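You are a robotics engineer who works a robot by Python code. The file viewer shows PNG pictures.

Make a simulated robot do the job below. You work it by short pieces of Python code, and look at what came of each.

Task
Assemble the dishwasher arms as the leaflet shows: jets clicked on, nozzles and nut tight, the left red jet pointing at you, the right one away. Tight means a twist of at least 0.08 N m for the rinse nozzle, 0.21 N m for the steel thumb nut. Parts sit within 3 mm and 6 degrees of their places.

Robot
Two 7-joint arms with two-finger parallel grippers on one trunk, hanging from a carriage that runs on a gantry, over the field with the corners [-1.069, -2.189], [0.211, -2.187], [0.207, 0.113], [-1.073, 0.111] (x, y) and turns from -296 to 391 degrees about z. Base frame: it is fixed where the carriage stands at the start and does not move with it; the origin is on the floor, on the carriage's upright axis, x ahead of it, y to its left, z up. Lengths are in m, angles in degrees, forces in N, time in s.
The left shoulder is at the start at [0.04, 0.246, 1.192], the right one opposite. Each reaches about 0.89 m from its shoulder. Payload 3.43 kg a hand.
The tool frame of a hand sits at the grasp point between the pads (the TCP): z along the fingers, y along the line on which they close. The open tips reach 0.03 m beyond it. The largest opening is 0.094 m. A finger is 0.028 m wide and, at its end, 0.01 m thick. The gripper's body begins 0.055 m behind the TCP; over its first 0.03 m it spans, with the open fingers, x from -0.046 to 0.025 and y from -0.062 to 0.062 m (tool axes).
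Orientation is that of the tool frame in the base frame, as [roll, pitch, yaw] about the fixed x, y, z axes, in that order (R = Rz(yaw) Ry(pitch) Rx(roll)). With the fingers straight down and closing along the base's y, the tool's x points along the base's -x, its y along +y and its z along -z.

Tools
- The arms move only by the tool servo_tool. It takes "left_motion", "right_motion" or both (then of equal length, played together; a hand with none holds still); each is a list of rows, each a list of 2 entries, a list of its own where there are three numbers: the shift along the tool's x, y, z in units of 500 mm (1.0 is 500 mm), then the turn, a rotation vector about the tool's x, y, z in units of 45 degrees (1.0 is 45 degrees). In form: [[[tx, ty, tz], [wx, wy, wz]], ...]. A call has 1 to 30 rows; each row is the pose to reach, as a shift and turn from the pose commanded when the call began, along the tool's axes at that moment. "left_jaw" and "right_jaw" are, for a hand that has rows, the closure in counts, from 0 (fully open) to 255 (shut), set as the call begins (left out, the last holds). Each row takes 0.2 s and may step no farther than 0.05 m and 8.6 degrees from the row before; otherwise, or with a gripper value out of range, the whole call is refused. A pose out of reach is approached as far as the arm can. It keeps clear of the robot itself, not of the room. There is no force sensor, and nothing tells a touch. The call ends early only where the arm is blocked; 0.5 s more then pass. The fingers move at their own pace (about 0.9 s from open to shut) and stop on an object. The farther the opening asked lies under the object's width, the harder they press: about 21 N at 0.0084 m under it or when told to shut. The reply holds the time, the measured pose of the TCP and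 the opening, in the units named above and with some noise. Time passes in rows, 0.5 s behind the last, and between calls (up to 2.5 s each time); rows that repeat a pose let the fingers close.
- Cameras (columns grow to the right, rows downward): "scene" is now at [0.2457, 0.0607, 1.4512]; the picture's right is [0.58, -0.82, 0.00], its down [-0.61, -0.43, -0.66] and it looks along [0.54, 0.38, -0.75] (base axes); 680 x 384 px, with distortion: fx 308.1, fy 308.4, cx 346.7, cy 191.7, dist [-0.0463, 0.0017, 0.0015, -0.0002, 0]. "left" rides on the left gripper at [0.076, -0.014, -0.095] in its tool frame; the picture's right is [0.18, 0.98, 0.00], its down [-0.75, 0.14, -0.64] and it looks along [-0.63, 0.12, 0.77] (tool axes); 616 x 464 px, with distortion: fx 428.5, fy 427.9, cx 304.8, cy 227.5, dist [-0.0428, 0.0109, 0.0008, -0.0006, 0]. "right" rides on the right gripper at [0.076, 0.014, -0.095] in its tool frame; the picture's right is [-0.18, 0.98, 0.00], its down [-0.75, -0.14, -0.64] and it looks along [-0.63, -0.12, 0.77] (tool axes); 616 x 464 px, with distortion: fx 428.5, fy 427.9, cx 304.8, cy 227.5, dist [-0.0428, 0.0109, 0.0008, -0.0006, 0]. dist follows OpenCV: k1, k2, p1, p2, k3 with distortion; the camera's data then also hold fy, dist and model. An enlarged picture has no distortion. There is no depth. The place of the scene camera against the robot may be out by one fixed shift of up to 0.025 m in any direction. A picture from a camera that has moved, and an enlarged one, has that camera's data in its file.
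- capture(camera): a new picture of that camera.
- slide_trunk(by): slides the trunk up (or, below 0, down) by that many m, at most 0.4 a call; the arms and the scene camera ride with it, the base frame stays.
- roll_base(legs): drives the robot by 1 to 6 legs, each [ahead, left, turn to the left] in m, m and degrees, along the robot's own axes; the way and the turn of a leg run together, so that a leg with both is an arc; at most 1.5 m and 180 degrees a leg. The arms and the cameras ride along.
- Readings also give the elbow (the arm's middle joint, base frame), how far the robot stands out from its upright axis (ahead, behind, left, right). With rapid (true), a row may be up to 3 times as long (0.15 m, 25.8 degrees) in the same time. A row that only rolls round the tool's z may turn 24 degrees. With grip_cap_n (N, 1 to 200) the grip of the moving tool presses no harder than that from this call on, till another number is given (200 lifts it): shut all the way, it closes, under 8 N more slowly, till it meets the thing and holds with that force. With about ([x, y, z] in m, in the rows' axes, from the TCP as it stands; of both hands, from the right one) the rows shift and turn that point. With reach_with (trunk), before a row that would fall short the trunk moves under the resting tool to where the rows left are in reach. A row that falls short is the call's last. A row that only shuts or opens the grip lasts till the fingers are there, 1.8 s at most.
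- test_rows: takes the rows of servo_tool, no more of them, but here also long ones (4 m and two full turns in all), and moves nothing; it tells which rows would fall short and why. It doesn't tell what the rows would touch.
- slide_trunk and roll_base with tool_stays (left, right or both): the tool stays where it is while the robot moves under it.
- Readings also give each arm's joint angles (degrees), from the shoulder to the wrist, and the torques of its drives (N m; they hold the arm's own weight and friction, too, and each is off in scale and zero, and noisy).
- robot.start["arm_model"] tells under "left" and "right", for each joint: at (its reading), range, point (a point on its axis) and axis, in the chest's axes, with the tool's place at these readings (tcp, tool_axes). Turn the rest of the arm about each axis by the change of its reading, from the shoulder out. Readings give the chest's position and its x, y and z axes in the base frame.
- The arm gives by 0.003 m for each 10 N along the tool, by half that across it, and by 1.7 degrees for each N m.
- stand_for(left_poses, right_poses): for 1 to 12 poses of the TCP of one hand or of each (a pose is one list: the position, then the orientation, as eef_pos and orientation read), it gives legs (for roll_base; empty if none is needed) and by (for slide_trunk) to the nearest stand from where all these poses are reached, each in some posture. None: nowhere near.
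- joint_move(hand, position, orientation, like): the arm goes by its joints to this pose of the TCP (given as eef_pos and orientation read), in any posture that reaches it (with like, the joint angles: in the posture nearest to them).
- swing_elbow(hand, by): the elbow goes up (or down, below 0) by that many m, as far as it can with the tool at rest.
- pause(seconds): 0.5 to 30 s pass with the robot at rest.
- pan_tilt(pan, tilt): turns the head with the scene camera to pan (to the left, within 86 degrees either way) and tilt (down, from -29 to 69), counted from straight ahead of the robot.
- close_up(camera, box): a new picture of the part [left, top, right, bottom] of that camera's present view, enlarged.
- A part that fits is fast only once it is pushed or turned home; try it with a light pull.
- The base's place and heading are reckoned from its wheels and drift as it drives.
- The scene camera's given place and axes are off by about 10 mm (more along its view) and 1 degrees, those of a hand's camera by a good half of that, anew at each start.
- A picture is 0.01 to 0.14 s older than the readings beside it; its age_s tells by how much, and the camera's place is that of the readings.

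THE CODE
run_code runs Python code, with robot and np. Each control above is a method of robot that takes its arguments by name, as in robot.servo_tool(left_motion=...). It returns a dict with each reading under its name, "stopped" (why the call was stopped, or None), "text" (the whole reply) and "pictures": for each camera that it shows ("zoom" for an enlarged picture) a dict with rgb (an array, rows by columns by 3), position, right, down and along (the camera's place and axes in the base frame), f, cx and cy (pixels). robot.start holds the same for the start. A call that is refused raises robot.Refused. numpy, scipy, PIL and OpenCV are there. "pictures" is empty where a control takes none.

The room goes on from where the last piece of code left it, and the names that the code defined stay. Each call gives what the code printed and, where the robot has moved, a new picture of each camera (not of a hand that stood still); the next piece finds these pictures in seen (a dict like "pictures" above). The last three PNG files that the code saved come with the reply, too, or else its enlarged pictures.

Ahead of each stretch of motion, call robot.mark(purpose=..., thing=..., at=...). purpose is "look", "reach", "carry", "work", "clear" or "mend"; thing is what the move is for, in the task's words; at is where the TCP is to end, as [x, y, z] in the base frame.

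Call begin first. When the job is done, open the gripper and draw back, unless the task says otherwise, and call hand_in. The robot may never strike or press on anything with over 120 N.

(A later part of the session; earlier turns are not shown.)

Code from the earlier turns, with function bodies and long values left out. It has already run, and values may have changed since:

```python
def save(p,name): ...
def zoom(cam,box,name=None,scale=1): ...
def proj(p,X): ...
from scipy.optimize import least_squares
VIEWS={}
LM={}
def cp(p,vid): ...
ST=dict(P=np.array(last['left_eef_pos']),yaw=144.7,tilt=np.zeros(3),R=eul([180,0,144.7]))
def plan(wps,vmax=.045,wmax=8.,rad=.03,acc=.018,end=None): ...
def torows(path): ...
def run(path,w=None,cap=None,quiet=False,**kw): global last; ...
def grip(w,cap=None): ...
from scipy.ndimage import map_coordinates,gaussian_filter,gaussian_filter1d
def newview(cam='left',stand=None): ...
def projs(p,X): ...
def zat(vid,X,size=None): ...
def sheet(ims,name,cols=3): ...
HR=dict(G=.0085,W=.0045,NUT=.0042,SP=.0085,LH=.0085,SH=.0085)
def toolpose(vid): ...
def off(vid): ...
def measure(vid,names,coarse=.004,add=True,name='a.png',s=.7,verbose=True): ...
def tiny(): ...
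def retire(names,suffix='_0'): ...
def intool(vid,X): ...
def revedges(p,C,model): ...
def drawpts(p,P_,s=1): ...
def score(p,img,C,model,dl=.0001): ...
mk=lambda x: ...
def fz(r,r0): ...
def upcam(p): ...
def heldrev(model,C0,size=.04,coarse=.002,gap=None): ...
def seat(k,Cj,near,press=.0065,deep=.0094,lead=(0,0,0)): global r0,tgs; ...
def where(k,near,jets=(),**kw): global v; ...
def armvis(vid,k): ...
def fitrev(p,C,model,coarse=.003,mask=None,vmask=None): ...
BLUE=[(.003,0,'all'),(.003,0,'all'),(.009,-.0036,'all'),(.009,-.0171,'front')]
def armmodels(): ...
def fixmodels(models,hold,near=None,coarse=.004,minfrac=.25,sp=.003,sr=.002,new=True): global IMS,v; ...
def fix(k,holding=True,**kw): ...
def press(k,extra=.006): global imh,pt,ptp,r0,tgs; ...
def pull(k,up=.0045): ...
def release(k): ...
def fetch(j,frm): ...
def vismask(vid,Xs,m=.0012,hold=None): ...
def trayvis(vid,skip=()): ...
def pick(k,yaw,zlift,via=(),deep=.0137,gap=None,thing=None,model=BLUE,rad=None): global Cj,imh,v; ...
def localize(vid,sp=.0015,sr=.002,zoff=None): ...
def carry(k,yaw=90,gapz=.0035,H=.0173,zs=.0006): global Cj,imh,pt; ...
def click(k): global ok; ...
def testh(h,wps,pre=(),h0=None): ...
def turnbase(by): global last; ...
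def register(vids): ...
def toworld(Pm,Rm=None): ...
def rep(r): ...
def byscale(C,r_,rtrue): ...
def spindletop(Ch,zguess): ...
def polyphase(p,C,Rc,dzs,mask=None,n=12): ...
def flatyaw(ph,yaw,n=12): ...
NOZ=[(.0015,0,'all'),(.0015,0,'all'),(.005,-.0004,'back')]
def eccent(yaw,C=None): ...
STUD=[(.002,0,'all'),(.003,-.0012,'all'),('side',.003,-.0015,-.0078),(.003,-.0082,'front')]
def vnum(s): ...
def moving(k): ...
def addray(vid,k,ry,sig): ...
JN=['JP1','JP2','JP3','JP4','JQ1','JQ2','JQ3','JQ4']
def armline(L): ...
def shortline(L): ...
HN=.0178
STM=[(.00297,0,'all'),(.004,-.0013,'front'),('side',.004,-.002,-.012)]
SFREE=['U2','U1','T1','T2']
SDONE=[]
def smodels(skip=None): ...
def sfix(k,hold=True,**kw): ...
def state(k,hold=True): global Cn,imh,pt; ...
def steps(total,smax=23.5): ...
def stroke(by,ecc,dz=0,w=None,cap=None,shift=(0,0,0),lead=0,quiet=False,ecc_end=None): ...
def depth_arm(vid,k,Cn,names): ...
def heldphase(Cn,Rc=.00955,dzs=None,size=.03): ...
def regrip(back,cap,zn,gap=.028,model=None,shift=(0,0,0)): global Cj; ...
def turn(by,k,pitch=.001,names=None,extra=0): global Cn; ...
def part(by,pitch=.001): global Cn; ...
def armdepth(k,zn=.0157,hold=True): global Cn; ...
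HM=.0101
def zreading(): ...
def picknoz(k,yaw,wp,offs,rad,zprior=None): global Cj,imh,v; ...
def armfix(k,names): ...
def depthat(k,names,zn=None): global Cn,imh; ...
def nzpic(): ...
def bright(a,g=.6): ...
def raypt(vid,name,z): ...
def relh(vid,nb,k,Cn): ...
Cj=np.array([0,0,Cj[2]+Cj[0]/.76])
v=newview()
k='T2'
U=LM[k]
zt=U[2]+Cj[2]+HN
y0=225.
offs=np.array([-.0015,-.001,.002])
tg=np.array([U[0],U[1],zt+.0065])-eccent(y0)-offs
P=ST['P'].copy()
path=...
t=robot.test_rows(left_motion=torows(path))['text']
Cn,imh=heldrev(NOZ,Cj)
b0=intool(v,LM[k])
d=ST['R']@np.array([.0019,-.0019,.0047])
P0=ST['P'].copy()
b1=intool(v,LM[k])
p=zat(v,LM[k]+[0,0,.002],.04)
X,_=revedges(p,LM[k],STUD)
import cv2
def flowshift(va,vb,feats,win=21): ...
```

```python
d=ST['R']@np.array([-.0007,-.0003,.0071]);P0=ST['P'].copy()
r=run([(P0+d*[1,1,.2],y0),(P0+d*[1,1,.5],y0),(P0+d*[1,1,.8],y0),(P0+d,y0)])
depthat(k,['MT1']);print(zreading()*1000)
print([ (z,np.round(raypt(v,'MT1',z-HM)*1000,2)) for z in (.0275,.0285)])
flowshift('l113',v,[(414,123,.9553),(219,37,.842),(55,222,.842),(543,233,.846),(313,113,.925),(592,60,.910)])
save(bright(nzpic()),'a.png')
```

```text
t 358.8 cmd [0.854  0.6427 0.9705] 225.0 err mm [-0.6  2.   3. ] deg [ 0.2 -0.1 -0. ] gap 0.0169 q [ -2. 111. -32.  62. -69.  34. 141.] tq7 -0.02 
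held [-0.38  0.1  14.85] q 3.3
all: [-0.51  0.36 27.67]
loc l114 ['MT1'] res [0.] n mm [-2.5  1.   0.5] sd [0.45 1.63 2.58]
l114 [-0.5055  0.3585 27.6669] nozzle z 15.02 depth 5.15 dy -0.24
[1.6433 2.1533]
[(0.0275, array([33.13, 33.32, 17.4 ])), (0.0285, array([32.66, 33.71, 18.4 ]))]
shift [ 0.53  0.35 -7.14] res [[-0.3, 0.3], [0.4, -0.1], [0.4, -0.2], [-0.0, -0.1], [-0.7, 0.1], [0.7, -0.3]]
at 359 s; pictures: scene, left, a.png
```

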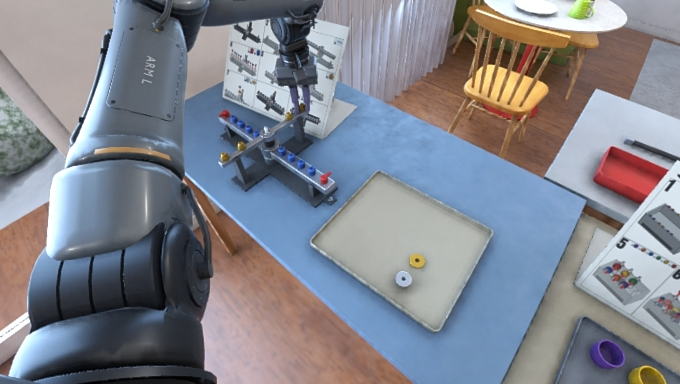

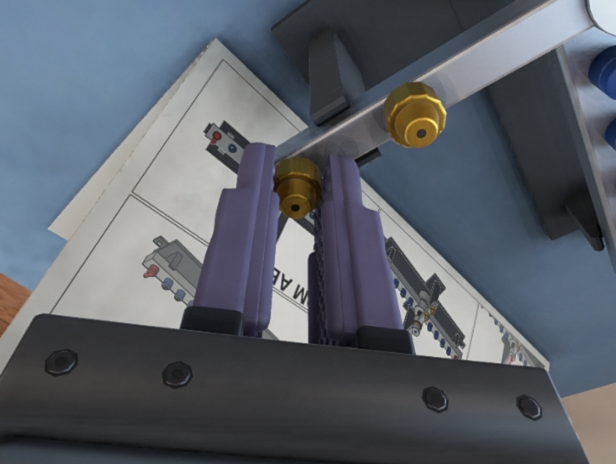

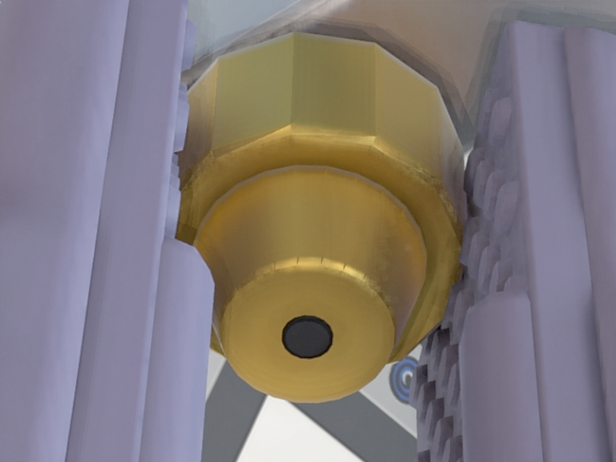

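```python
pa=cp(VIEWS[v]['full'],v)
def onz(p,u,z): return np.r_[least_squares(lambda x:proj(p,np.r_[x,z])-u,[.85,.6],x_scale=.01).x,z]
for z0 in (.840,.843):
    A=onz(pa,np.array([216.5,38.]),z0);B=onz(pa,np.array([549.,367.]),z0)
    e=(B-A)/np.linalg.norm(B-A);n=np.array([e[1],-e[0],0])
    s=least_squares(lambda x:proj(pa,A+x[1]*(n*np.sin(x[0])+np.array([0,0,np.cos(x[0])])))-[33.,316.],[.45,.1]);a=s.x[0]
    print(A,B,n,'lean',np.degrees(a),s.x[1],s.fun,'dist',(A-LM['T2'])@n,'+',np.tan(a),'*(z-z0); at 1.058:',(A-LM['T2'])@n+np.tan(a)*(1.058-z0))
z=zoom('left',[0,200,200,351]);save(z['rgb'],'a.png')
z=zoom('left',[440,280,600,401]);save(z['rgb'],'b.png')
z=zoom('scene',[210,0,370,140]);save(z['rgb'],'c.png')
```

```text
[0.8758 0.603  0.84  ] [0.8131 1.0341 0.84  ] [0.9896 0.144  0.    ] lean 17.102115699599743 0.16178188935092 [ 0. -0.] dist 0.017757127638588742 + 0.30768059080389687 *(z-z0); at 1.058: 0.08483149643383828
[0.8748 0.6026 0.843 ] [0.8129 1.0282 0.843 ] [0.9896 0.144  0.    ] lean 17.102115699599715 0.15969410328799594 [ 0. -0.] dist 0.016706861574093616 + 0.30768059080389637 *(z-z0); at 1.058: 0.08285818859693136
at 359 s; pictures: a.png, b.png, c.png
```

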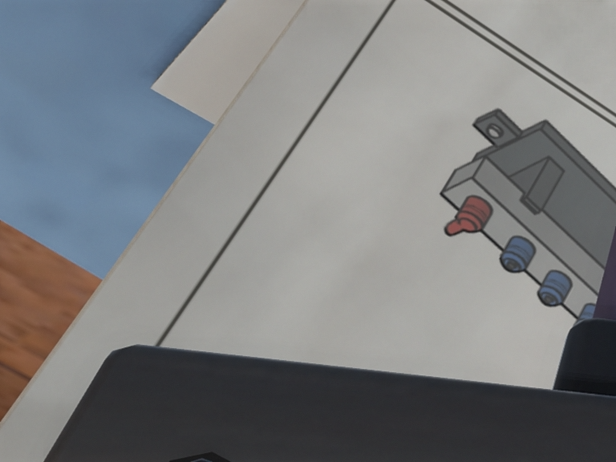

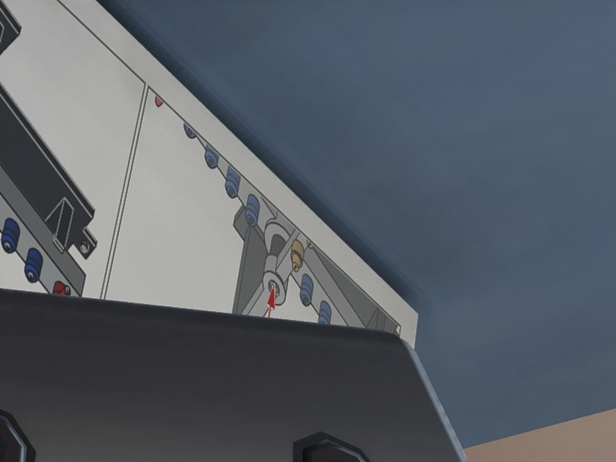

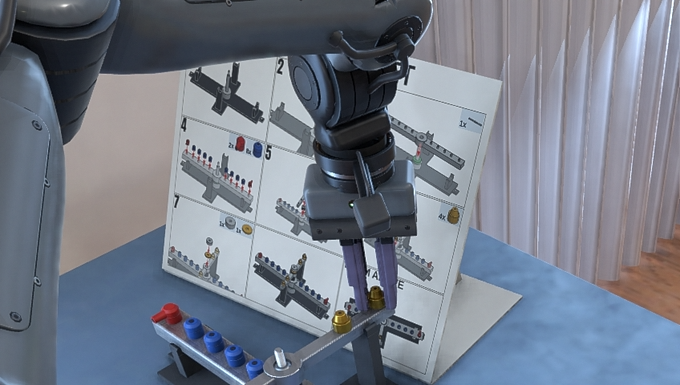

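```python
za=cp(zoom('left',[0,200,200,351]),v);zb=cp(zoom('left',[440,280,600,401]),v);zc=cp(zoom('left',[160,0,280,90]),v);save(zc['rgb'],'a.png')
for z0 in (.840,.843):
    A=onz(pa,np.array([216.5,38.]),z0);B=onz(zb,np.array([418.,314.]),z0)
    e=(B-A)/np.linalg.norm(B-A);n=np.array([e[1],-e[0],0])
    for uu in ([0,428.],[103,279.],[217,126.]):
        s=least_squares(lambda x:proj(za,A+x[1]*(n*np.sin(x[0])+np.array([0,0,np.cos(x[0])])))-uu,[.45,.1]);a=s.x[0]
        print(np.round(A,4),np.round(B,4),np.round(n,3),'lean %.1f'%np.degrees(a),'s %.3f'%s.x[1],'dist %.4f + %.3f dz; at 1.058: %.4f'%((A-LM['T2'])@n,np.tan(a),(A-LM['T2'])@n+np.tan(a)*(1.058-z0)))
```

```text
[0.8758 0.603  0.84  ] [0.8107 1.0264 0.84  ] [0.988 0.152 0.   ] lean 31.5 s 0.169 dist 0.0174 + 0.614 dz; at 1.058: 0.1512
[0.8758 0.603  0.84  ] [0.8107 1.0264 0.84  ] [0.988 0.152 0.   ] lean 33.3 s 0.149 dist 0.0174 + 0.656 dz; at 1.058: 0.1605
[0.8758 0.603  0.84  ] [0.8107 1.0264 0.84  ] [0.988 0.152 0.   ] lean 32.2 s 0.126 dist 0.0174 + 0.630 dz; at 1.058: 0.1547
[0.8748 0.6026 0.843 ] [0.8106 1.0205 0.843 ] [0.988 0.152 0.   ] lean 31.5 s 0.167 dist 0.0163 + 0.614 dz; at 1.058: 0.1483
[0.8748 0.6026 0.843 ] [0.8106 1.0205 0.843 ] [0.988 0.152 0.   ] lean 33.3 s 0.147 dist 0.0163 + 0.656 dz; at 1.058: 0.1575
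[0.8748 0.6026 0.843 ] [0.8106 1.0205 0.843 ] [0.988 0.152 0.   ] lean 32.2 s 0.125 dist 0.0163 + 0.630 dz; at 1.058: 0.1517
at 359 s; pictures: a.png
```

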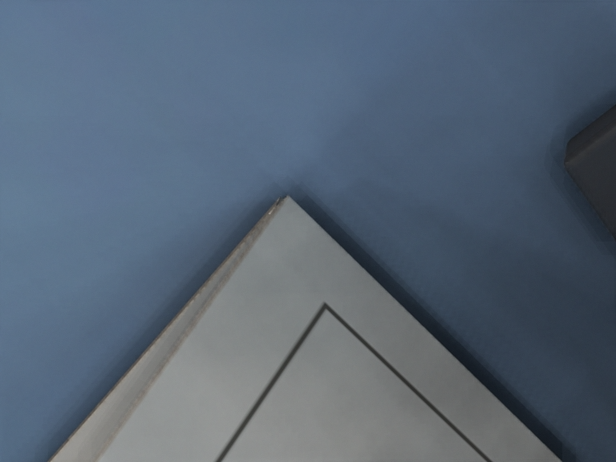

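```python
vs=newview('scene');zs_=cp(zoom('scene',[210,0,370,140]),vs)
for z0 in (.840,.843):
    A=onz(zc,np.array([288.,195.]),z0);B=onz(zb,np.array([418.,314.]),z0)
    e=(B-A)/np.linalg.norm(B-A);n=np.array([e[1],-e[0],0])
    def f(x):
        u=n*np.sin(x[0])+np.array([0,0,np.cos(x[0])]);P=lambda s:A+e*x[1]+u*s
        return np.r_[proj(zc,P(x[2]))-[325,304],proj(zc,P(x[3]))-[217,460],proj(za,P(x[4]))-[393,0],proj(za,P(x[5]))-[157,345]]
    s=least_squares(f,[.45,.01,.01,.05,.1,.15]);a=s.x[0];print('frame line: lean %.1f'%np.degrees(a),np.round(s.x[1:],3),np.round(s.fun,1),'at 1.058: %.4f'%((A-LM['T2'])@n+np.tan(a)*(1.058-z0)))
    print('scene: A',proj(zs_,A),'B',proj(zs_,B))
    s=least_squares(lambda x:proj(zs_,A+x[1]*(n*np.sin(x[0])+np.array([0,0,np.cos(x[0])])))-[501,81],[.45,.3]);a=s.x[0];print('top right corner: lean %.1f'%np.degrees(a),s.x[1])
    s=least_squares(lambda x:proj(zs_,B+x[1]*(n*np.sin(x[0])+np.array([0,0,np.cos(x[0])])))-[181,72],[.45,.3]);a=s.x[0];print('left edge: lean %.1f'%np.degrees(a),s.x[1])
tiny()
```

```text
frame line: lean 29.9 [0.009 0.007 0.031 0.1   0.154] [-0.4 -0.3  0.5  0.4 -0.2 -0.1  0.   0. ] at 1.058: 0.1429
scene: A [430.7373 385.8027] B [158.5978 268.6324]
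top right corner: lean 29.1 0.30304624960066123
left edge: lean 31.6 0.23007937050850152
frame line: lean 29.9 [0.009 0.007 0.031 0.098 0.152] [-0.4 -0.3  0.5  0.4 -0.2 -0.1  0.   0. ] at 1.058: 0.1401
scene: A [430.1476 384.3176] B [160.3299 268.3255]
top right corner: lean 29.4 0.30091719875117406
left edge: lean 30.9 0.2280518521762851
at 359 s; pictures: z.png
```

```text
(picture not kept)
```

```python
robot.mark(purpose='work',thing='rinse nozzle',at=[float(a) for a in ST['P']-[0,0,.003]])
Cj=np.array([-.0002,0,.0147])
r=stroke(-330,Cj*[1,0,1],dz=-.0009-.0005)
depthat(k,['MT1']);relh(v,'MT1',k,Cn);print(zreading()*1000);save(bright(nzpic()),'a.png')
```

```text
t 362.2 cmd [0.8541 0.6427 0.9691] -105.0 err mm [-1.4  1.3  2.8] deg [ 0.2 -0.1 -0.2] gap 0.017 q [ -48.  134.  -72.   68.   50.   43. -106.] tq7 0.02 
held [-0.34  0.06 14.7 ] q 3.6
all: [ 0.03 -0.44 24.9 ]
loc l116 ['MT1'] res [0.] n mm [ 0.2 -0.4 -0.4] sd [0.86 1.83 2.33]
l116 [-1.2721  0.5178 26.7672] nozzle z 15.91 depth 6.94 dy -0.32
above the seated neighbour: by plane 1.08, by distance 1.11 mm
[2.993  1.9533]
at 362 s; pictures: scene, left, a.png
```

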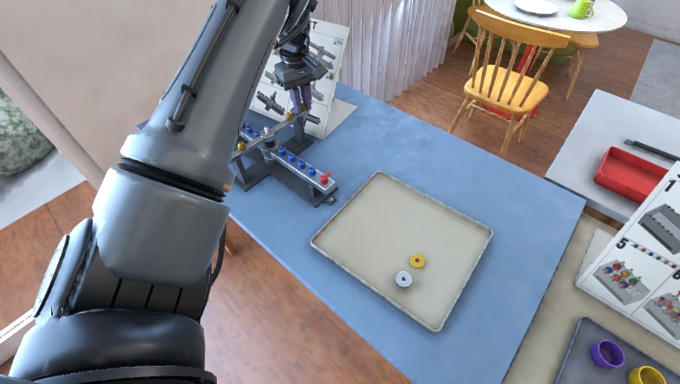

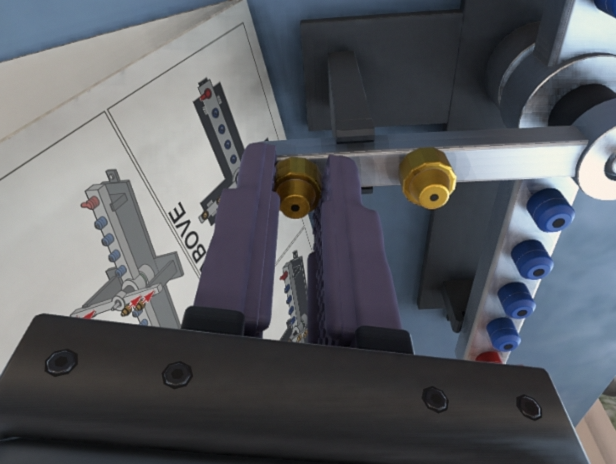

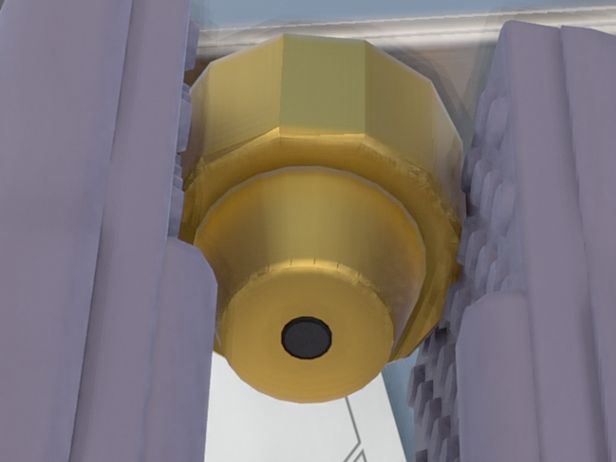

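```python
regrip(330,200,.0148,shift=(0,0,.0006))
Cj=np.array([0,0,Cj[2]+Cj[0]/.76]);print(Cj);assert .012<Cj[2]<.018
i0=nzpic()
r=stroke(-330,Cj*[1,0,1],dz=-.0009)
i1=nzpic()
depthat(k,['MT1']);relh(v,'MT1',k,Cn);print(zreading()*1000);sheet([bright(i0),bright(i1)],'a.png')
```

```text
held [-1.42  0.3  14.8 ] q 3.56
t 367.1 cmd [0.8547 0.6436 0.9697] 225.0 err mm [0.5 1.3 2.3] deg [ 0.3 -0.1  0.2] gap 0.018 q [ -3. 111. -32.  62. -68.  34. 142.] tq7 -0.08 
held [ 1.14 -0.02 14.8 ] q 3.44
[0.     0.     0.0163]
t 370.5 cmd [0.8547 0.6436 0.9688] -105.0 err mm [-1.5  2.   3.1] deg [ 0.3  0.1 -0. ] gap 0.0179 q [ -49.  134.  -72.   68.   50.   44. -106.] tq7 -0.08 
held [-0.1   0.22 16.3 ] q 3.6
all: [ 1.09 -0.49 24.45]
loc l117 ['MT1'] res [0.] n mm [-0.5 -0.4 -0.2] sd [0.87 1.82 2.32]
l117 [-0.6455  0.5186 26.0666] nozzle z 17.02 depth 8.75 dy -0.22
above the seated neighbour: by plane 0.09, by distance -1.12 mm
[2.3856 2.2533]
at 370 s; pictures: scene, a.png
```

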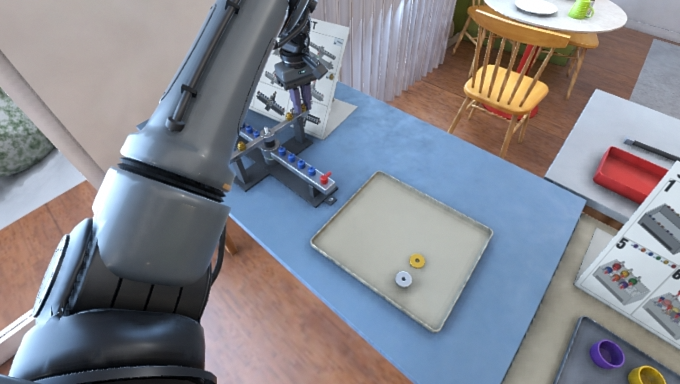

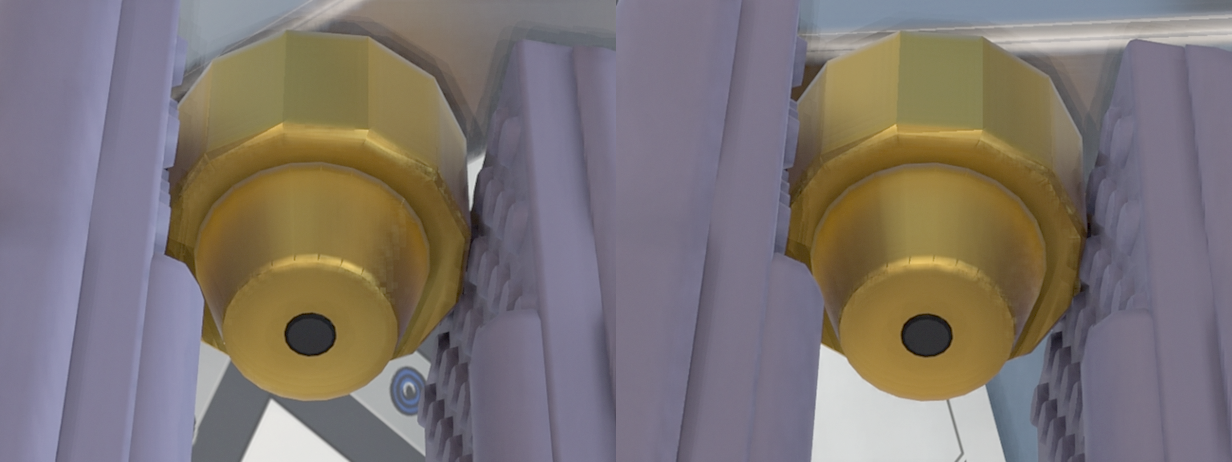

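```python
regrip(330,200,.016,shift=(0,0,0))
Cj=np.array([0,0,Cj[2]+Cj[0]/.76]);print(Cj);assert .012<Cj[2]<.0185
i0=nzpic()
r=stroke(-330,Cj*[1,0,1],dz=-.0008)
i1=nzpic()
depthat(k,['MT1']);relh(v,'MT1',k,Cn);print(zreading()*1000);sheet([bright(i0),bright(i1)],'a.png')
```

```text
held [-1.42  0.3  16.  ] q 3.44
t 375.6 cmd [0.8552 0.6444 0.9688] 225.0 err mm [-1.5  0.7  2.4] deg [0.5 0.1 0.3] gap 0.0177 q [ -4. 111. -31.  61. -68.  34. 142.] tq7 -0.06 
held [ 0.3   0.18 16.  ] q 3.49
[0.     0.     0.0164]
t 379.2 cmd [0.8552 0.6444 0.968 ] -105.0 err mm [-0.6  1.1  3.1] deg [ 0.1  0.2 -0.5] gap 0.0175 q [ -49.  134.  -72.   67.   52.   43. -105.] tq7 -0.08 
held [-0.1   0.22 16.39] q 3.56
all: [ 1.1  -0.45 23.75]
loc l118 ['MT1'] res [0.] n mm [-1.4 -0.4  0.1] sd [0.86 1.81 2.34]
l118 [-0.3413  0.6477 25.9129] nozzle z 16.71 depth 8.60 dy -0.39
above the seated neighbour: by plane -0.74, by distance -2.06 mm
[2.7272 2.2533]
at 379 s; pictures: scene, a.png
```

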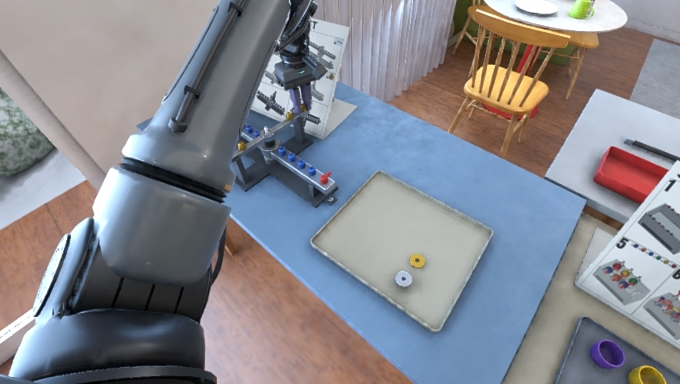

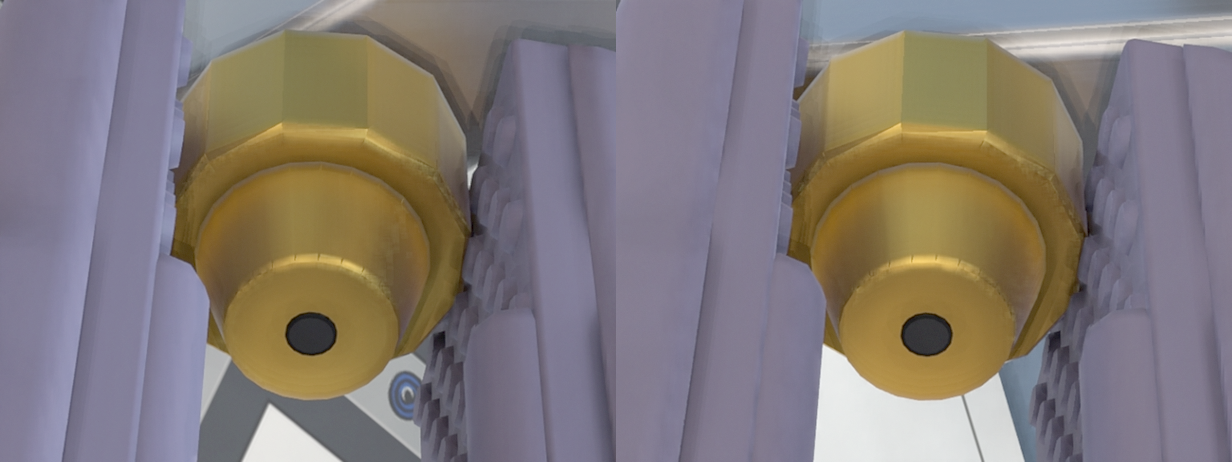

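```python
regrip(330,200,.016,shift=(0,0,0))
Cj=np.array([0,0,Cj[2]+Cj[0]/.76]);print(Cj);assert .012<Cj[2]<.0185
i0=nzpic()
r=stroke(-215,Cj*[1,0,1],dz=-.0003)
i1=nzpic();Cn,_=heldrev(NOZ,Cj,coarse=.004)
sheet([bright(i0),bright(i1)],'a.png')
```

```text
held [ 0.74 -0.14 16.  ] q 3.61
t 384.4 cmd [0.8549 0.644  0.968 ] 225.0 err mm [-0.3  2.   2. ] deg [ 0.4 -0.2  0.3] gap 0.0169 q [ -3. 110. -31.  61. -69.  33. 141.] tq7 -0.05 
held [ 0.54  0.18 16.  ] q 3.44
[0.     0.     0.0167]
t 386.8 cmd [0.8549 0.644  0.9677] 10.0 err mm [-0.   0.8  2. ] deg [ 0.2 -0.3  0.1] gap 0.018 q [-29. 131. -59.  74.   7.  51. -21.] tq7 -0.16 
held [-4.3   0.22 16.71] q 2.01
at 387 s; pictures: scene, left, a.png
```

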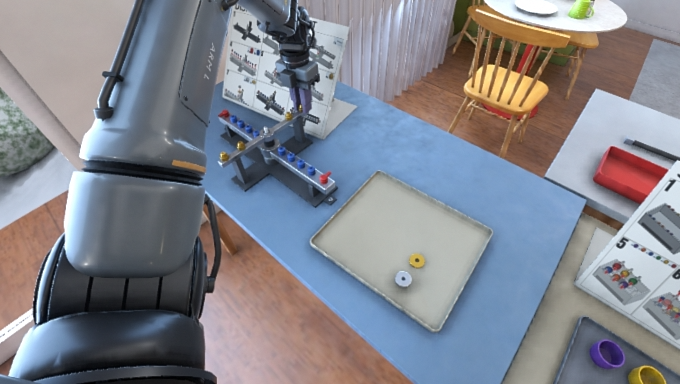

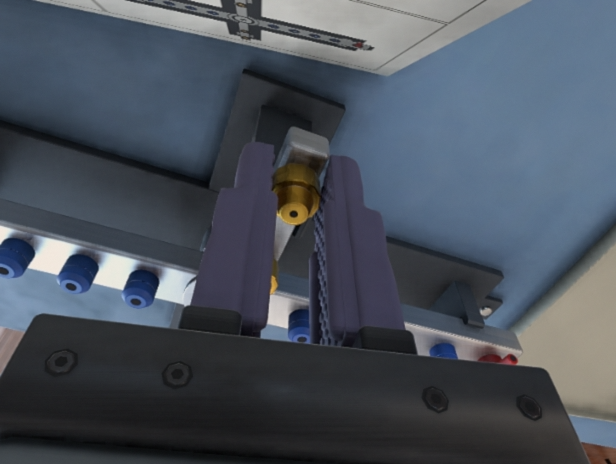

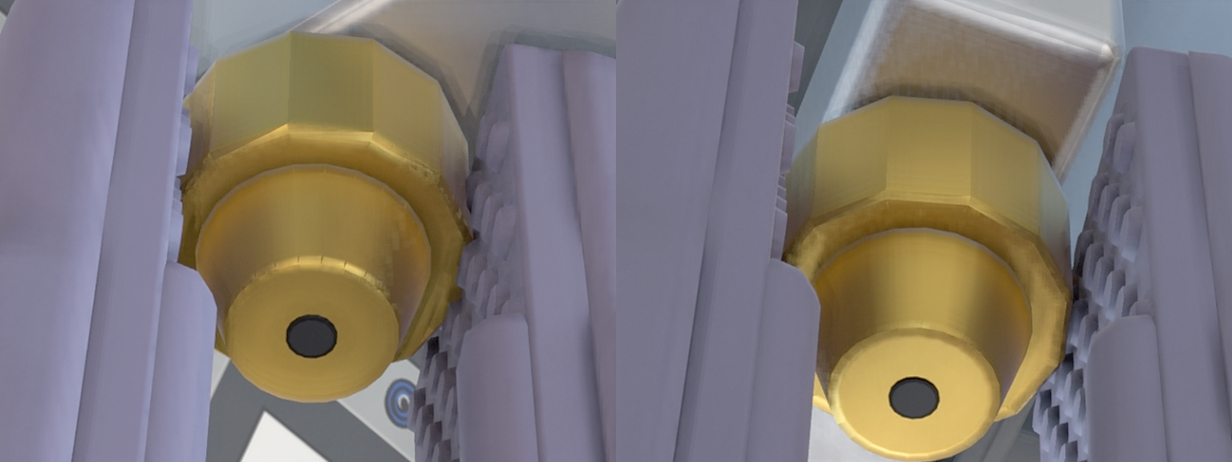

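```python
fixmodels({q:BLUE for q in JN},None,near=None,minfrac=.6)
off(v);print('T2 in tool',intool(v,LM['T2'])*1000,zreading()*1000)
Cn,imh=heldrev(NOZ,np.array([-.002,0,.0135]),coarse=.004)
sheet(IMS+[imh[::2,::2]],'a.png',4)
```

```text
loc l119 ['JP1', 'JP2'] res [0.7 0.7] n mm [-0.8 -2.8  0.3] sd [1.08 0.56 0.88]
tip off mm [-0.3  -1.69  2.13] deg [ 0.1  -0.28  0.1 ]
T2 in tool [-2.2945 -2.4925 24.6694] [1.6505 1.1533]
held [-2.06 -0.14 13.5 ] q 3.6
at 387 s; pictures: a.png
```

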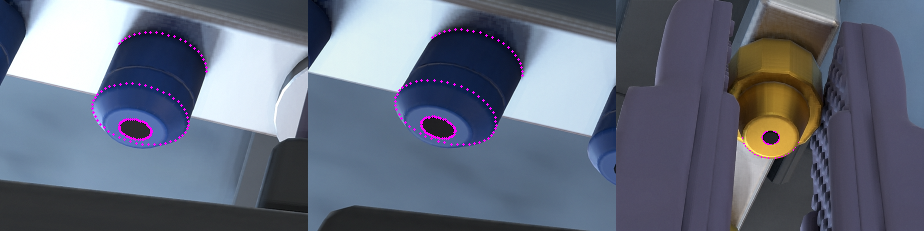

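```python
ims=[]
for by,dz in ((31,.0003),(30,.0002)):
    r=stroke(-by,np.array([-.002,0,0]),dz=dz);ims.append(bright(nzpic()));heldrev(NOZ,np.array([-.002,0,.0143]),coarse=.004)
sheet(ims,'a.png')
```

```text
t 388.3 cmd [0.8548 0.6429 0.968 ] -21.0 err mm [-0.4  1.3  2.1] deg [ 0.2 -0.1  0.6] gap 0.0178 q [-33. 133. -62.  74.  18.  50. -44.] tq7 -0.15 
held [-1.3  -0.02 14.3 ] q 3.92
t 389.3 cmd [0.8542 0.6421 0.9682] -51.0 err mm [-0.5  1.8  2.4] deg [ 0.1 -0.2  0.2] gap 0.0172 q [-40. 134. -66.  72.  32.  48. -65.] tq7 -0.19 
held [-1.7  -0.06 14.3 ] q 3.6
at 389 s; pictures: scene, left, a.png
```

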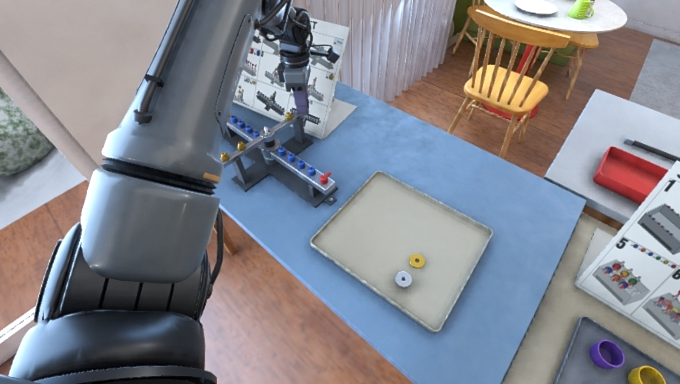

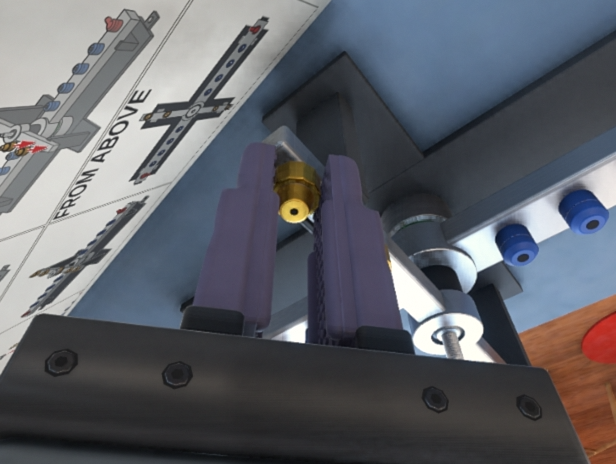

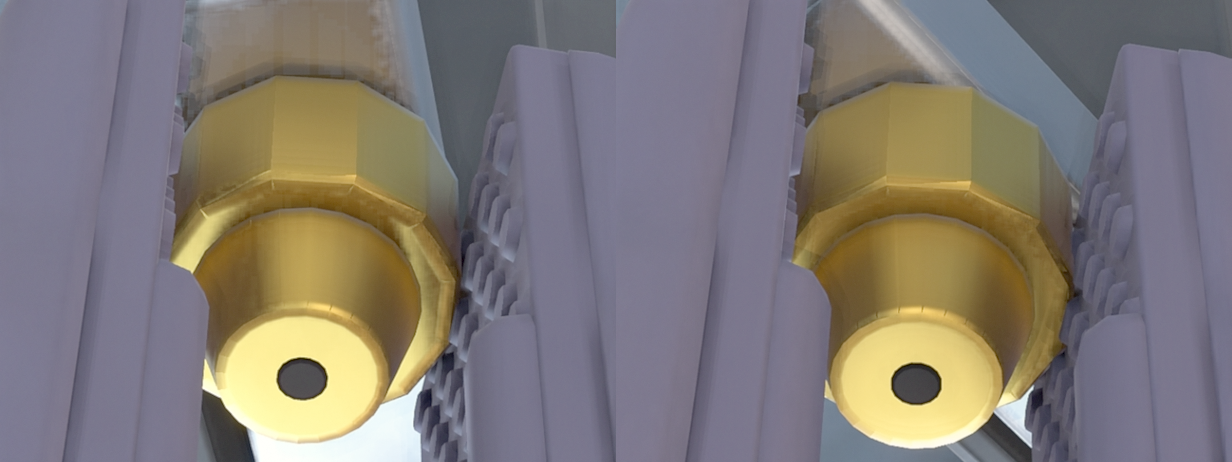

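```python
SFREE.remove('T2');SDONE.append('T2');LM['MT2']=LM['T2']+[0,0,HM]
P=ST['P'].copy();X=LM['W'];yw=-10.
tg=np.array([X[0],X[1],.8436+.033])-np.array([0,.0005,.002])
path=plan([((P[0],P[1],1.015),ST['yaw']),((X[0]+.012,X[1]+.045,1.0),yw-4),((tg[0],tg[1],.965),yw),(tg,yw)],rad=[.025,.06,.045],end=.007,wmax=8)
t=robot.test_rows(left_motion=torows(path))['text'];print(len(path),t);assert 'every row' in t
robot.mark(purpose='clear',thing='rinse nozzle',at=[float(P[0]),float(P[1]),1.015])
grip(.032)
robot.mark(purpose='reach',thing='brass washer',at=[float(a) for a in tg])
r=run(path,w=.046)
v=newview();zr=zreading();print(zr*1000);measure(v,['W'],name=None);localize(v,zoff=((zr.sum()+.002)/3,.0005));off(v);print(intool(v,LM['W'])*1000)
p=zat(v,LM['W'],.045);save(cv2.resize(p['rgb'],None,fx=1.5,fy=1.5,interpolation=cv2.INTER_CUBIC),'a.png')
```

```text
18 every row is in reach
t 390.6 cmd [0.8542 0.6421 0.9682] -51.0 err mm [-0.5  1.8  2.4] deg [ 0.1 -0.2  0.2] gap 0.0319 q [-40. 134. -66.  72.  32.  48. -65.] tq7 -0.13 
t 394.8 cmd [0.7305 0.1842 0.8746] -10.0 err mm [-0.5  2.3  1.8] deg [ 0.1  0.2 -0. ] gap 0.046 q [-47. 133.  19. 120. -46.   8.  -8.] tq7 0.01 
[-0.4007  1.    ]
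W d mm [1.76 1.36 0.  ] r 4.54 inl 1.0 
loc l120 ['W'] res [0.1] n mm [-1.  -1.3  1. ] sd [0.43 0.32 0.5 ]
tip off mm [-0.38  0.15  0.83] deg [ 0.09 -0.13 -0.12]
[ 0.3144 -0.415  28.2729]
at 395 s; pictures: scene, left, a.png
```

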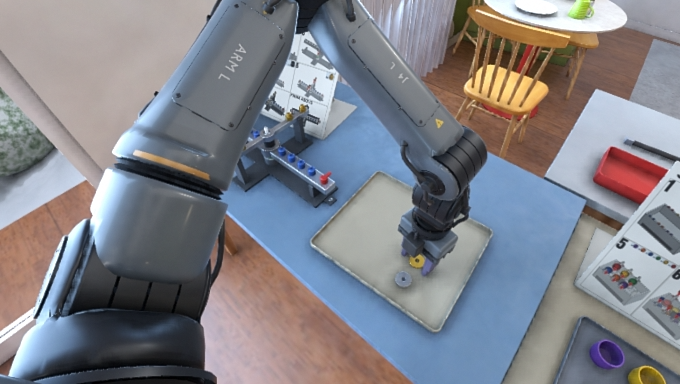

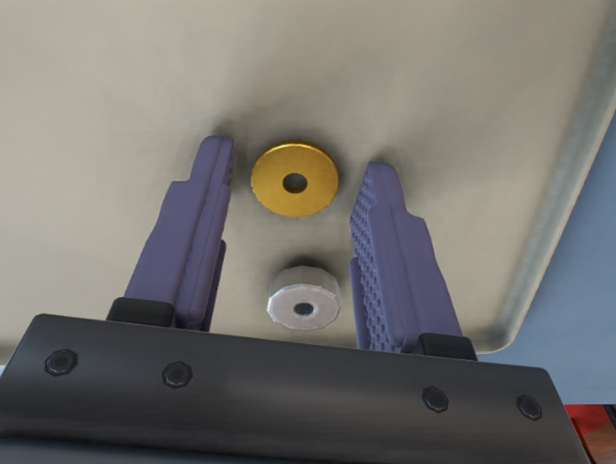

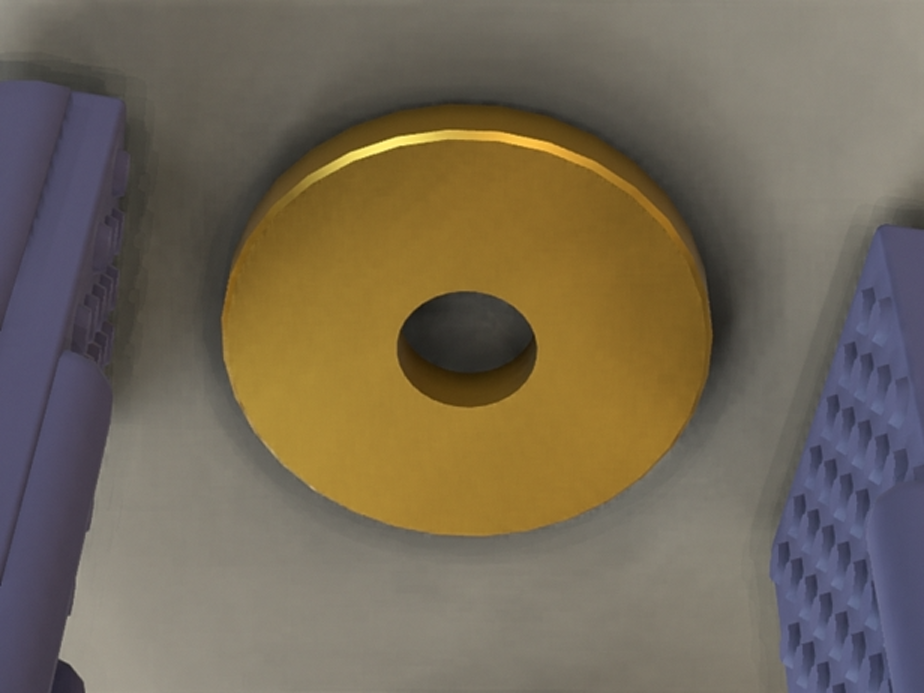

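```python
print(HR)
img=gaussian_filter(p['rgb'].astype(float),(1,1,0))
def escore(p,C,model,dl=.0001):
    img=gaussian_filter(p['rgb'].astype(float),(1,1,0));X,N=revedges(p,C,model)
    def samp(Y):
        u=projs(p,Y);return np.stack([map_coordinates(img[...,c],[u[:,1],u[:,0]],order=1,mode='nearest') for c in range(3)],1)
    return np.sqrt(np.linalg.norm(samp(C+X+N*dl)-samp(C+X-N*dl),axis=1)).mean()
p=cp(p,v);C,q,X=fitrev(p,LM['W'],[(.00454,0,'all')],.001)
ts=np.arange(.002,.0051,.0001);tW=ts[np.argmax([escore(p,C,[(.00454,-t,'back')]) for t in ts])];print('thick',tW)
rs=np.arange(.0145,.017,.00005);print('r back',rs[np.argmax([escore(p,C,[(r_,0,'back')]) for r_ in rs])],'r front bottom',rs[np.argmax([escore(p,C,[(r_,-tW,'front')]) for r_ in rs])],'side',rs[np.argmax([escore(p,C,[('side',r_,-.0008,-.0025)]) for r_ in rs])])
pn=zat(v,LM['NUT']-[0,0,.005],.045);save(cv2.resize(pn['rgb'],None,fx=1.5,fy=1.5,interpolation=cv2.INTER_CUBIC),'a.png')
```

```text
{'G': 0.0085, 'W': 0.0045, 'NUT': 0.0042, 'SP': 0.0085, 'LH': 0.0085, 'SH': 0.0085, 'B1': 0.0029, 'B2': 0.0029, 'B3': 0.0029, 'B4': 0.0029, 'B5': 0.0029, 'B6': 0.0029, 'B7': 0.0029, 'B8': 0.0029, 'N1': 0.0015, 'N2': 0.0015, 'N3': 0.0015, 'N4': 0.0015, 'P1': 0.0028, 'P2': 0.0028, 'P3': 0.0028, 'P4': 0.0028, 'P5': 0.0028, 'Q1': 0.0028, 'Q2': 0.0028, 'Q3': 0.0028, 'Q4': 0.0028, 'Q5': 0.0028, 'ST': 0.003, 'JP4': 0.003, 'JP3': 0.003, 'JP2': 0.003, 'JP1': 0.003, 'JQ1': 0.003, 'JQ2': 0.003, 'JQ3': 0.003, 'JQ4': 0.003}
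thick 0.003899999999999997
r back 0.015649999999999994 r front bottom 0.015799999999999995 side 0.015949999999999992
at 395 s; pictures: a.png
```

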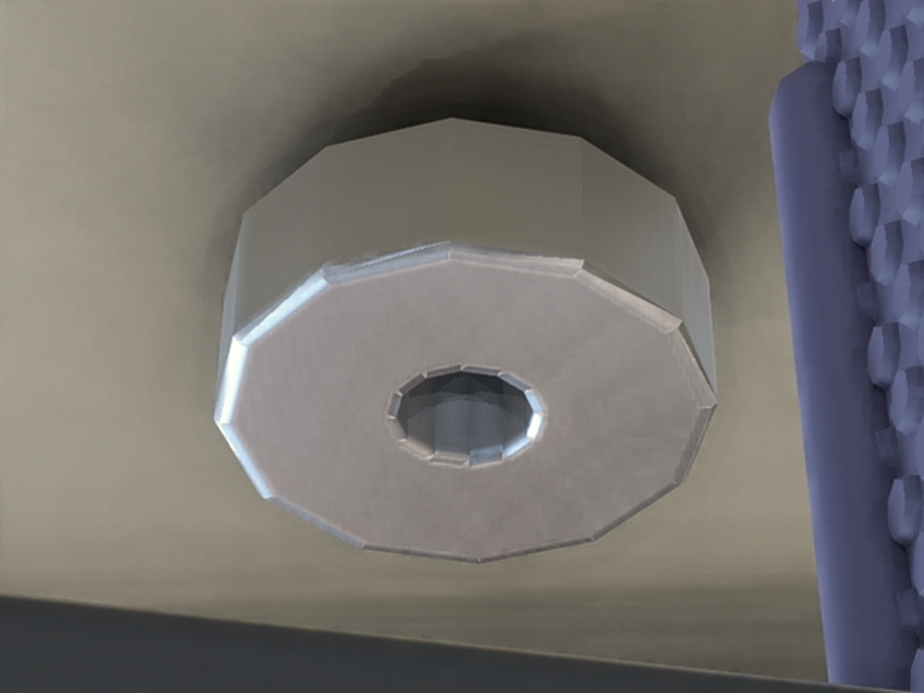

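```python
vn2=v;pn2=cp(pn,v)
WM=[(.00452,0,'all'),(.00452,-.0039,'back'),(.01565,0,'back'),(.0158,-.0039,'front')]
tg=ST['P']+ST['R']@[.0002,-.0004,.0019]
r=run([((ST['P']+tg)/2,yw),(tg,yw)]);
r=run([(tg,yw)],w=0)
retire(['W'])
Cw,imh=heldrev(WM,np.array([0,0,.0266]),size=.045,coarse=.002);save(imh,'a.png')
```

```text
t 395.4 cmd [0.7307 0.1845 0.8727] -10.0 err mm [-0.3  1.9  0.9] deg [ 0.   0.1 -0.1] gap 0.0462 q [-47. 133.  19. 120. -46.   8.  -9.] tq7 -0.01 
t 396.4 cmd [0.7307 0.1845 0.8727] -10.0 err mm [-0.1  2.1  1.1] deg [ 0.   0.1 -0.1] gap 0.0298 q [-47. 133.  19. 120. -46.   8.  -9.] tq7 -0.12 
held [-0.26  0.06 26.6 ] q 2.42
at 396 s; pictures: scene, left, a.png
```

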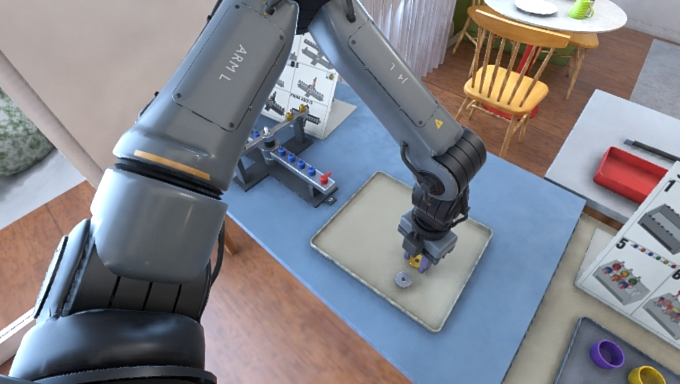

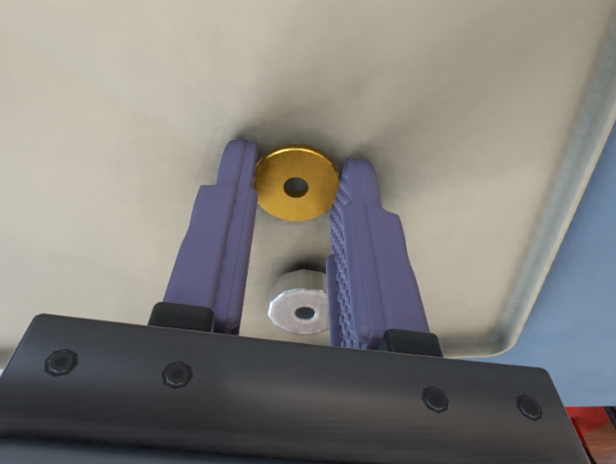

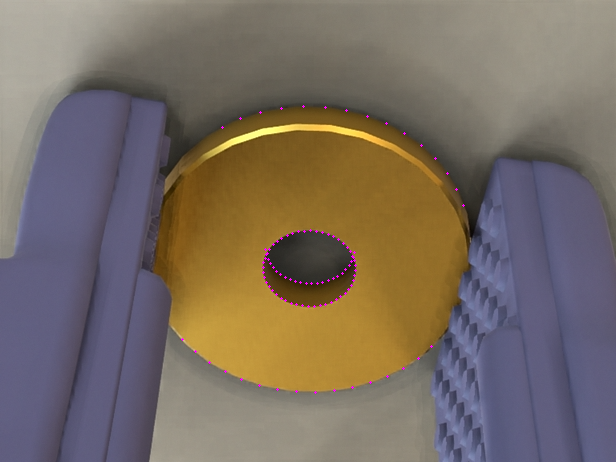

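```python
y0=85.;S=LM['ST'];offs=np.array([-.001,-.0005,.0022])
tg=np.array([S[0],S[1],S[2]+.0305+.0045])-eccent(y0,Cw)-offs
robot.mark(purpose='carry',thing='brass washer',at=[float(a) for a in tg])
P=ST['P'].copy()
path=plan([((P[0],P[1],.97),ST['yaw']+4),((.73,.40,1.02),40.),((tg[0],tg[1],1.03),y0),(tg,y0)],rad=[.05,.1,.03],end=.007,wmax=10)
print(len(path));t=robot.test_rows(left_motion=torows(path))['text'];print(t);assert 'every row' in t
r=run(path,rapid=True)
Cw2,imh=heldrev(WM,Cw,size=.045,coarse=.002)
mods={q:BLUE for q in JN};mods.update({'M'+q:NOZ for q in SDONE})
fixmodels(mods,(Cw[0],Cw[2],Cw[2]+.004,.016),near=S,minfrac=.6)
off(v);print('spindle in tool',intool(v,S)*1000,zreading()*1000)
p=zat(v,S+[0,0,.004],.03);X,_=revedges(p,S,STM);save(drawpts(p,S+X,1.5),'a.png');sheet(IMS+[imh[::2,::2]],'b.png',4)
```

```text
17
every row is in reach
t 400.3 cmd [0.7313 0.6439 0.9893] 85.0 err mm [0.1 1.9 3.1] deg [0.3 0.2 0.2] gap 0.0298 q [ 33. 127. -65.  93. -63.  29.  10.] tq7 -0.1 
held [-0.24  0.08 26.6 ] q 2.8
loc l121 ['JQ2', 'JQ3', 'JQ4', 'MT1', 'MU1', 'MT2'] res [1.2 0.9 2.7 1.8 1.3 2. ] n mm [-0.4 -1.2  1. ] sd [0.54 0.19 0.23]
tip off mm [-0.14  0.39  3.63] deg [0.16 0.44 0.59]
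spindle in tool [-1.2274 -0.6826 36.4362] [2.2564 2.3399]
at 400 s; pictures: scene, left, a.png, b.png
```

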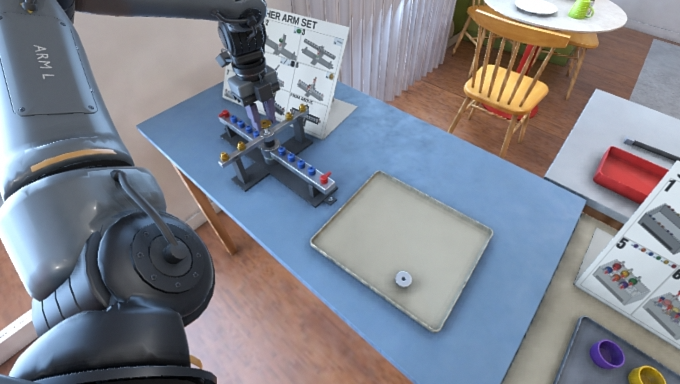

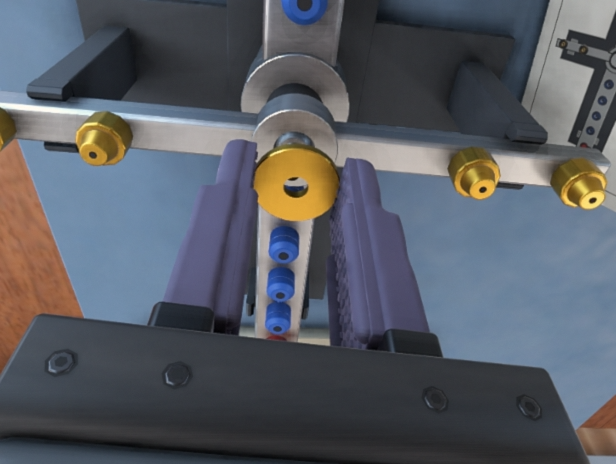

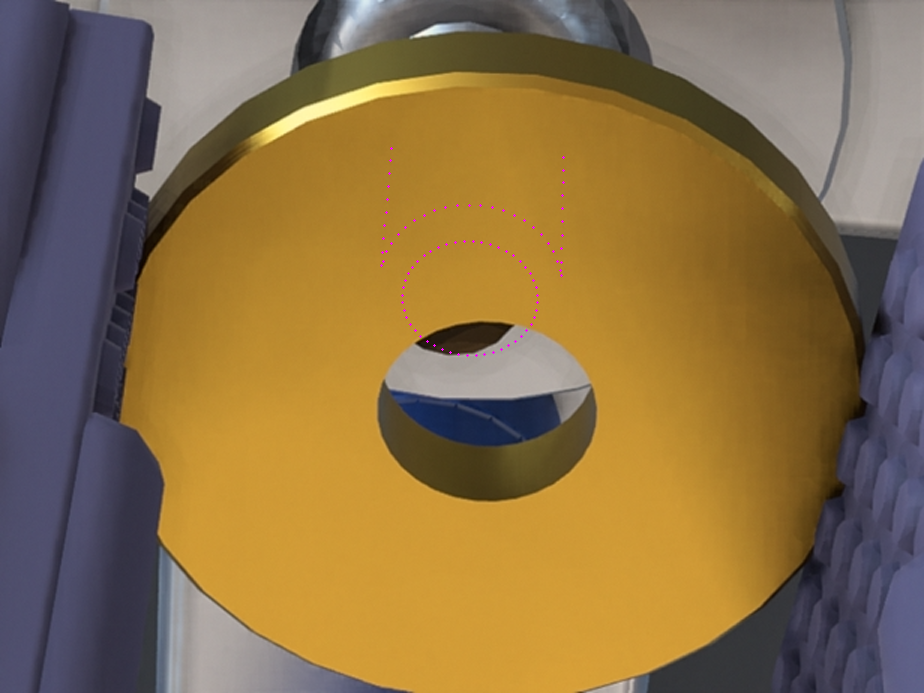

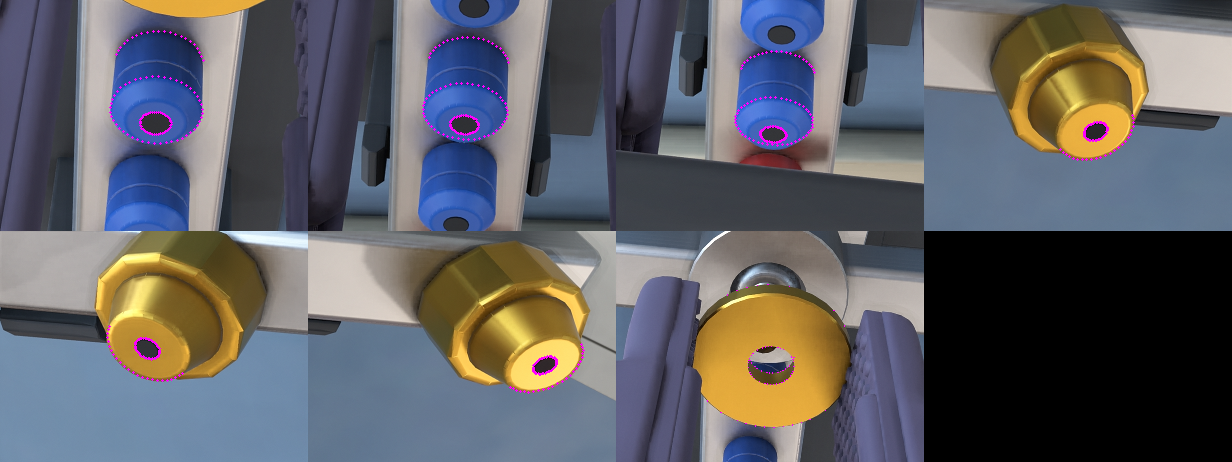

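```python
d=ST['R']@np.array([-.0008,-.0011,.0038]);P0=ST['P'].copy()
r=run([(P0+d*[.8,.8,.5],y0),(P0+d,y0)])
fixmodels(mods,(Cw[0],Cw[2],Cw[2]+.004,.016),near=S,minfrac=.6)
off(v);print('spindle in tool',intool(v,S)*1000,zreading()*1000)
p=zat(v,S+[0,0,.004],.03);X,_=revedges(p,S,STM);save(drawpts(p,S+X,1.5),'a.png')
```

```text
t 401.0 cmd [0.7301 0.6432 0.9855] 85.0 err mm [1.3 1.5 3.9] deg [0.2 0.1 0.2] gap 0.0298 q [ 34. 127. -66.  94. -62.  28.  10.] tq7 -0.02 
loc l122 ['JQ2', 'JQ3', 'JQ4', 'MT1', 'MU1', 'MT2'] res [0.9 1.1 2.4 1.6 1.1 1.9] n mm [-1.2 -1.5  0.7] sd [0.53 0.19 0.23]
tip off mm [-0.99  0.27  3.7 ] deg [0.15 0.44 0.57]
spindle in tool [-0.2453  1.2384 32.691 ] [2.5052 3.1399]
at 401 s; pictures: scene, left, a.png
```

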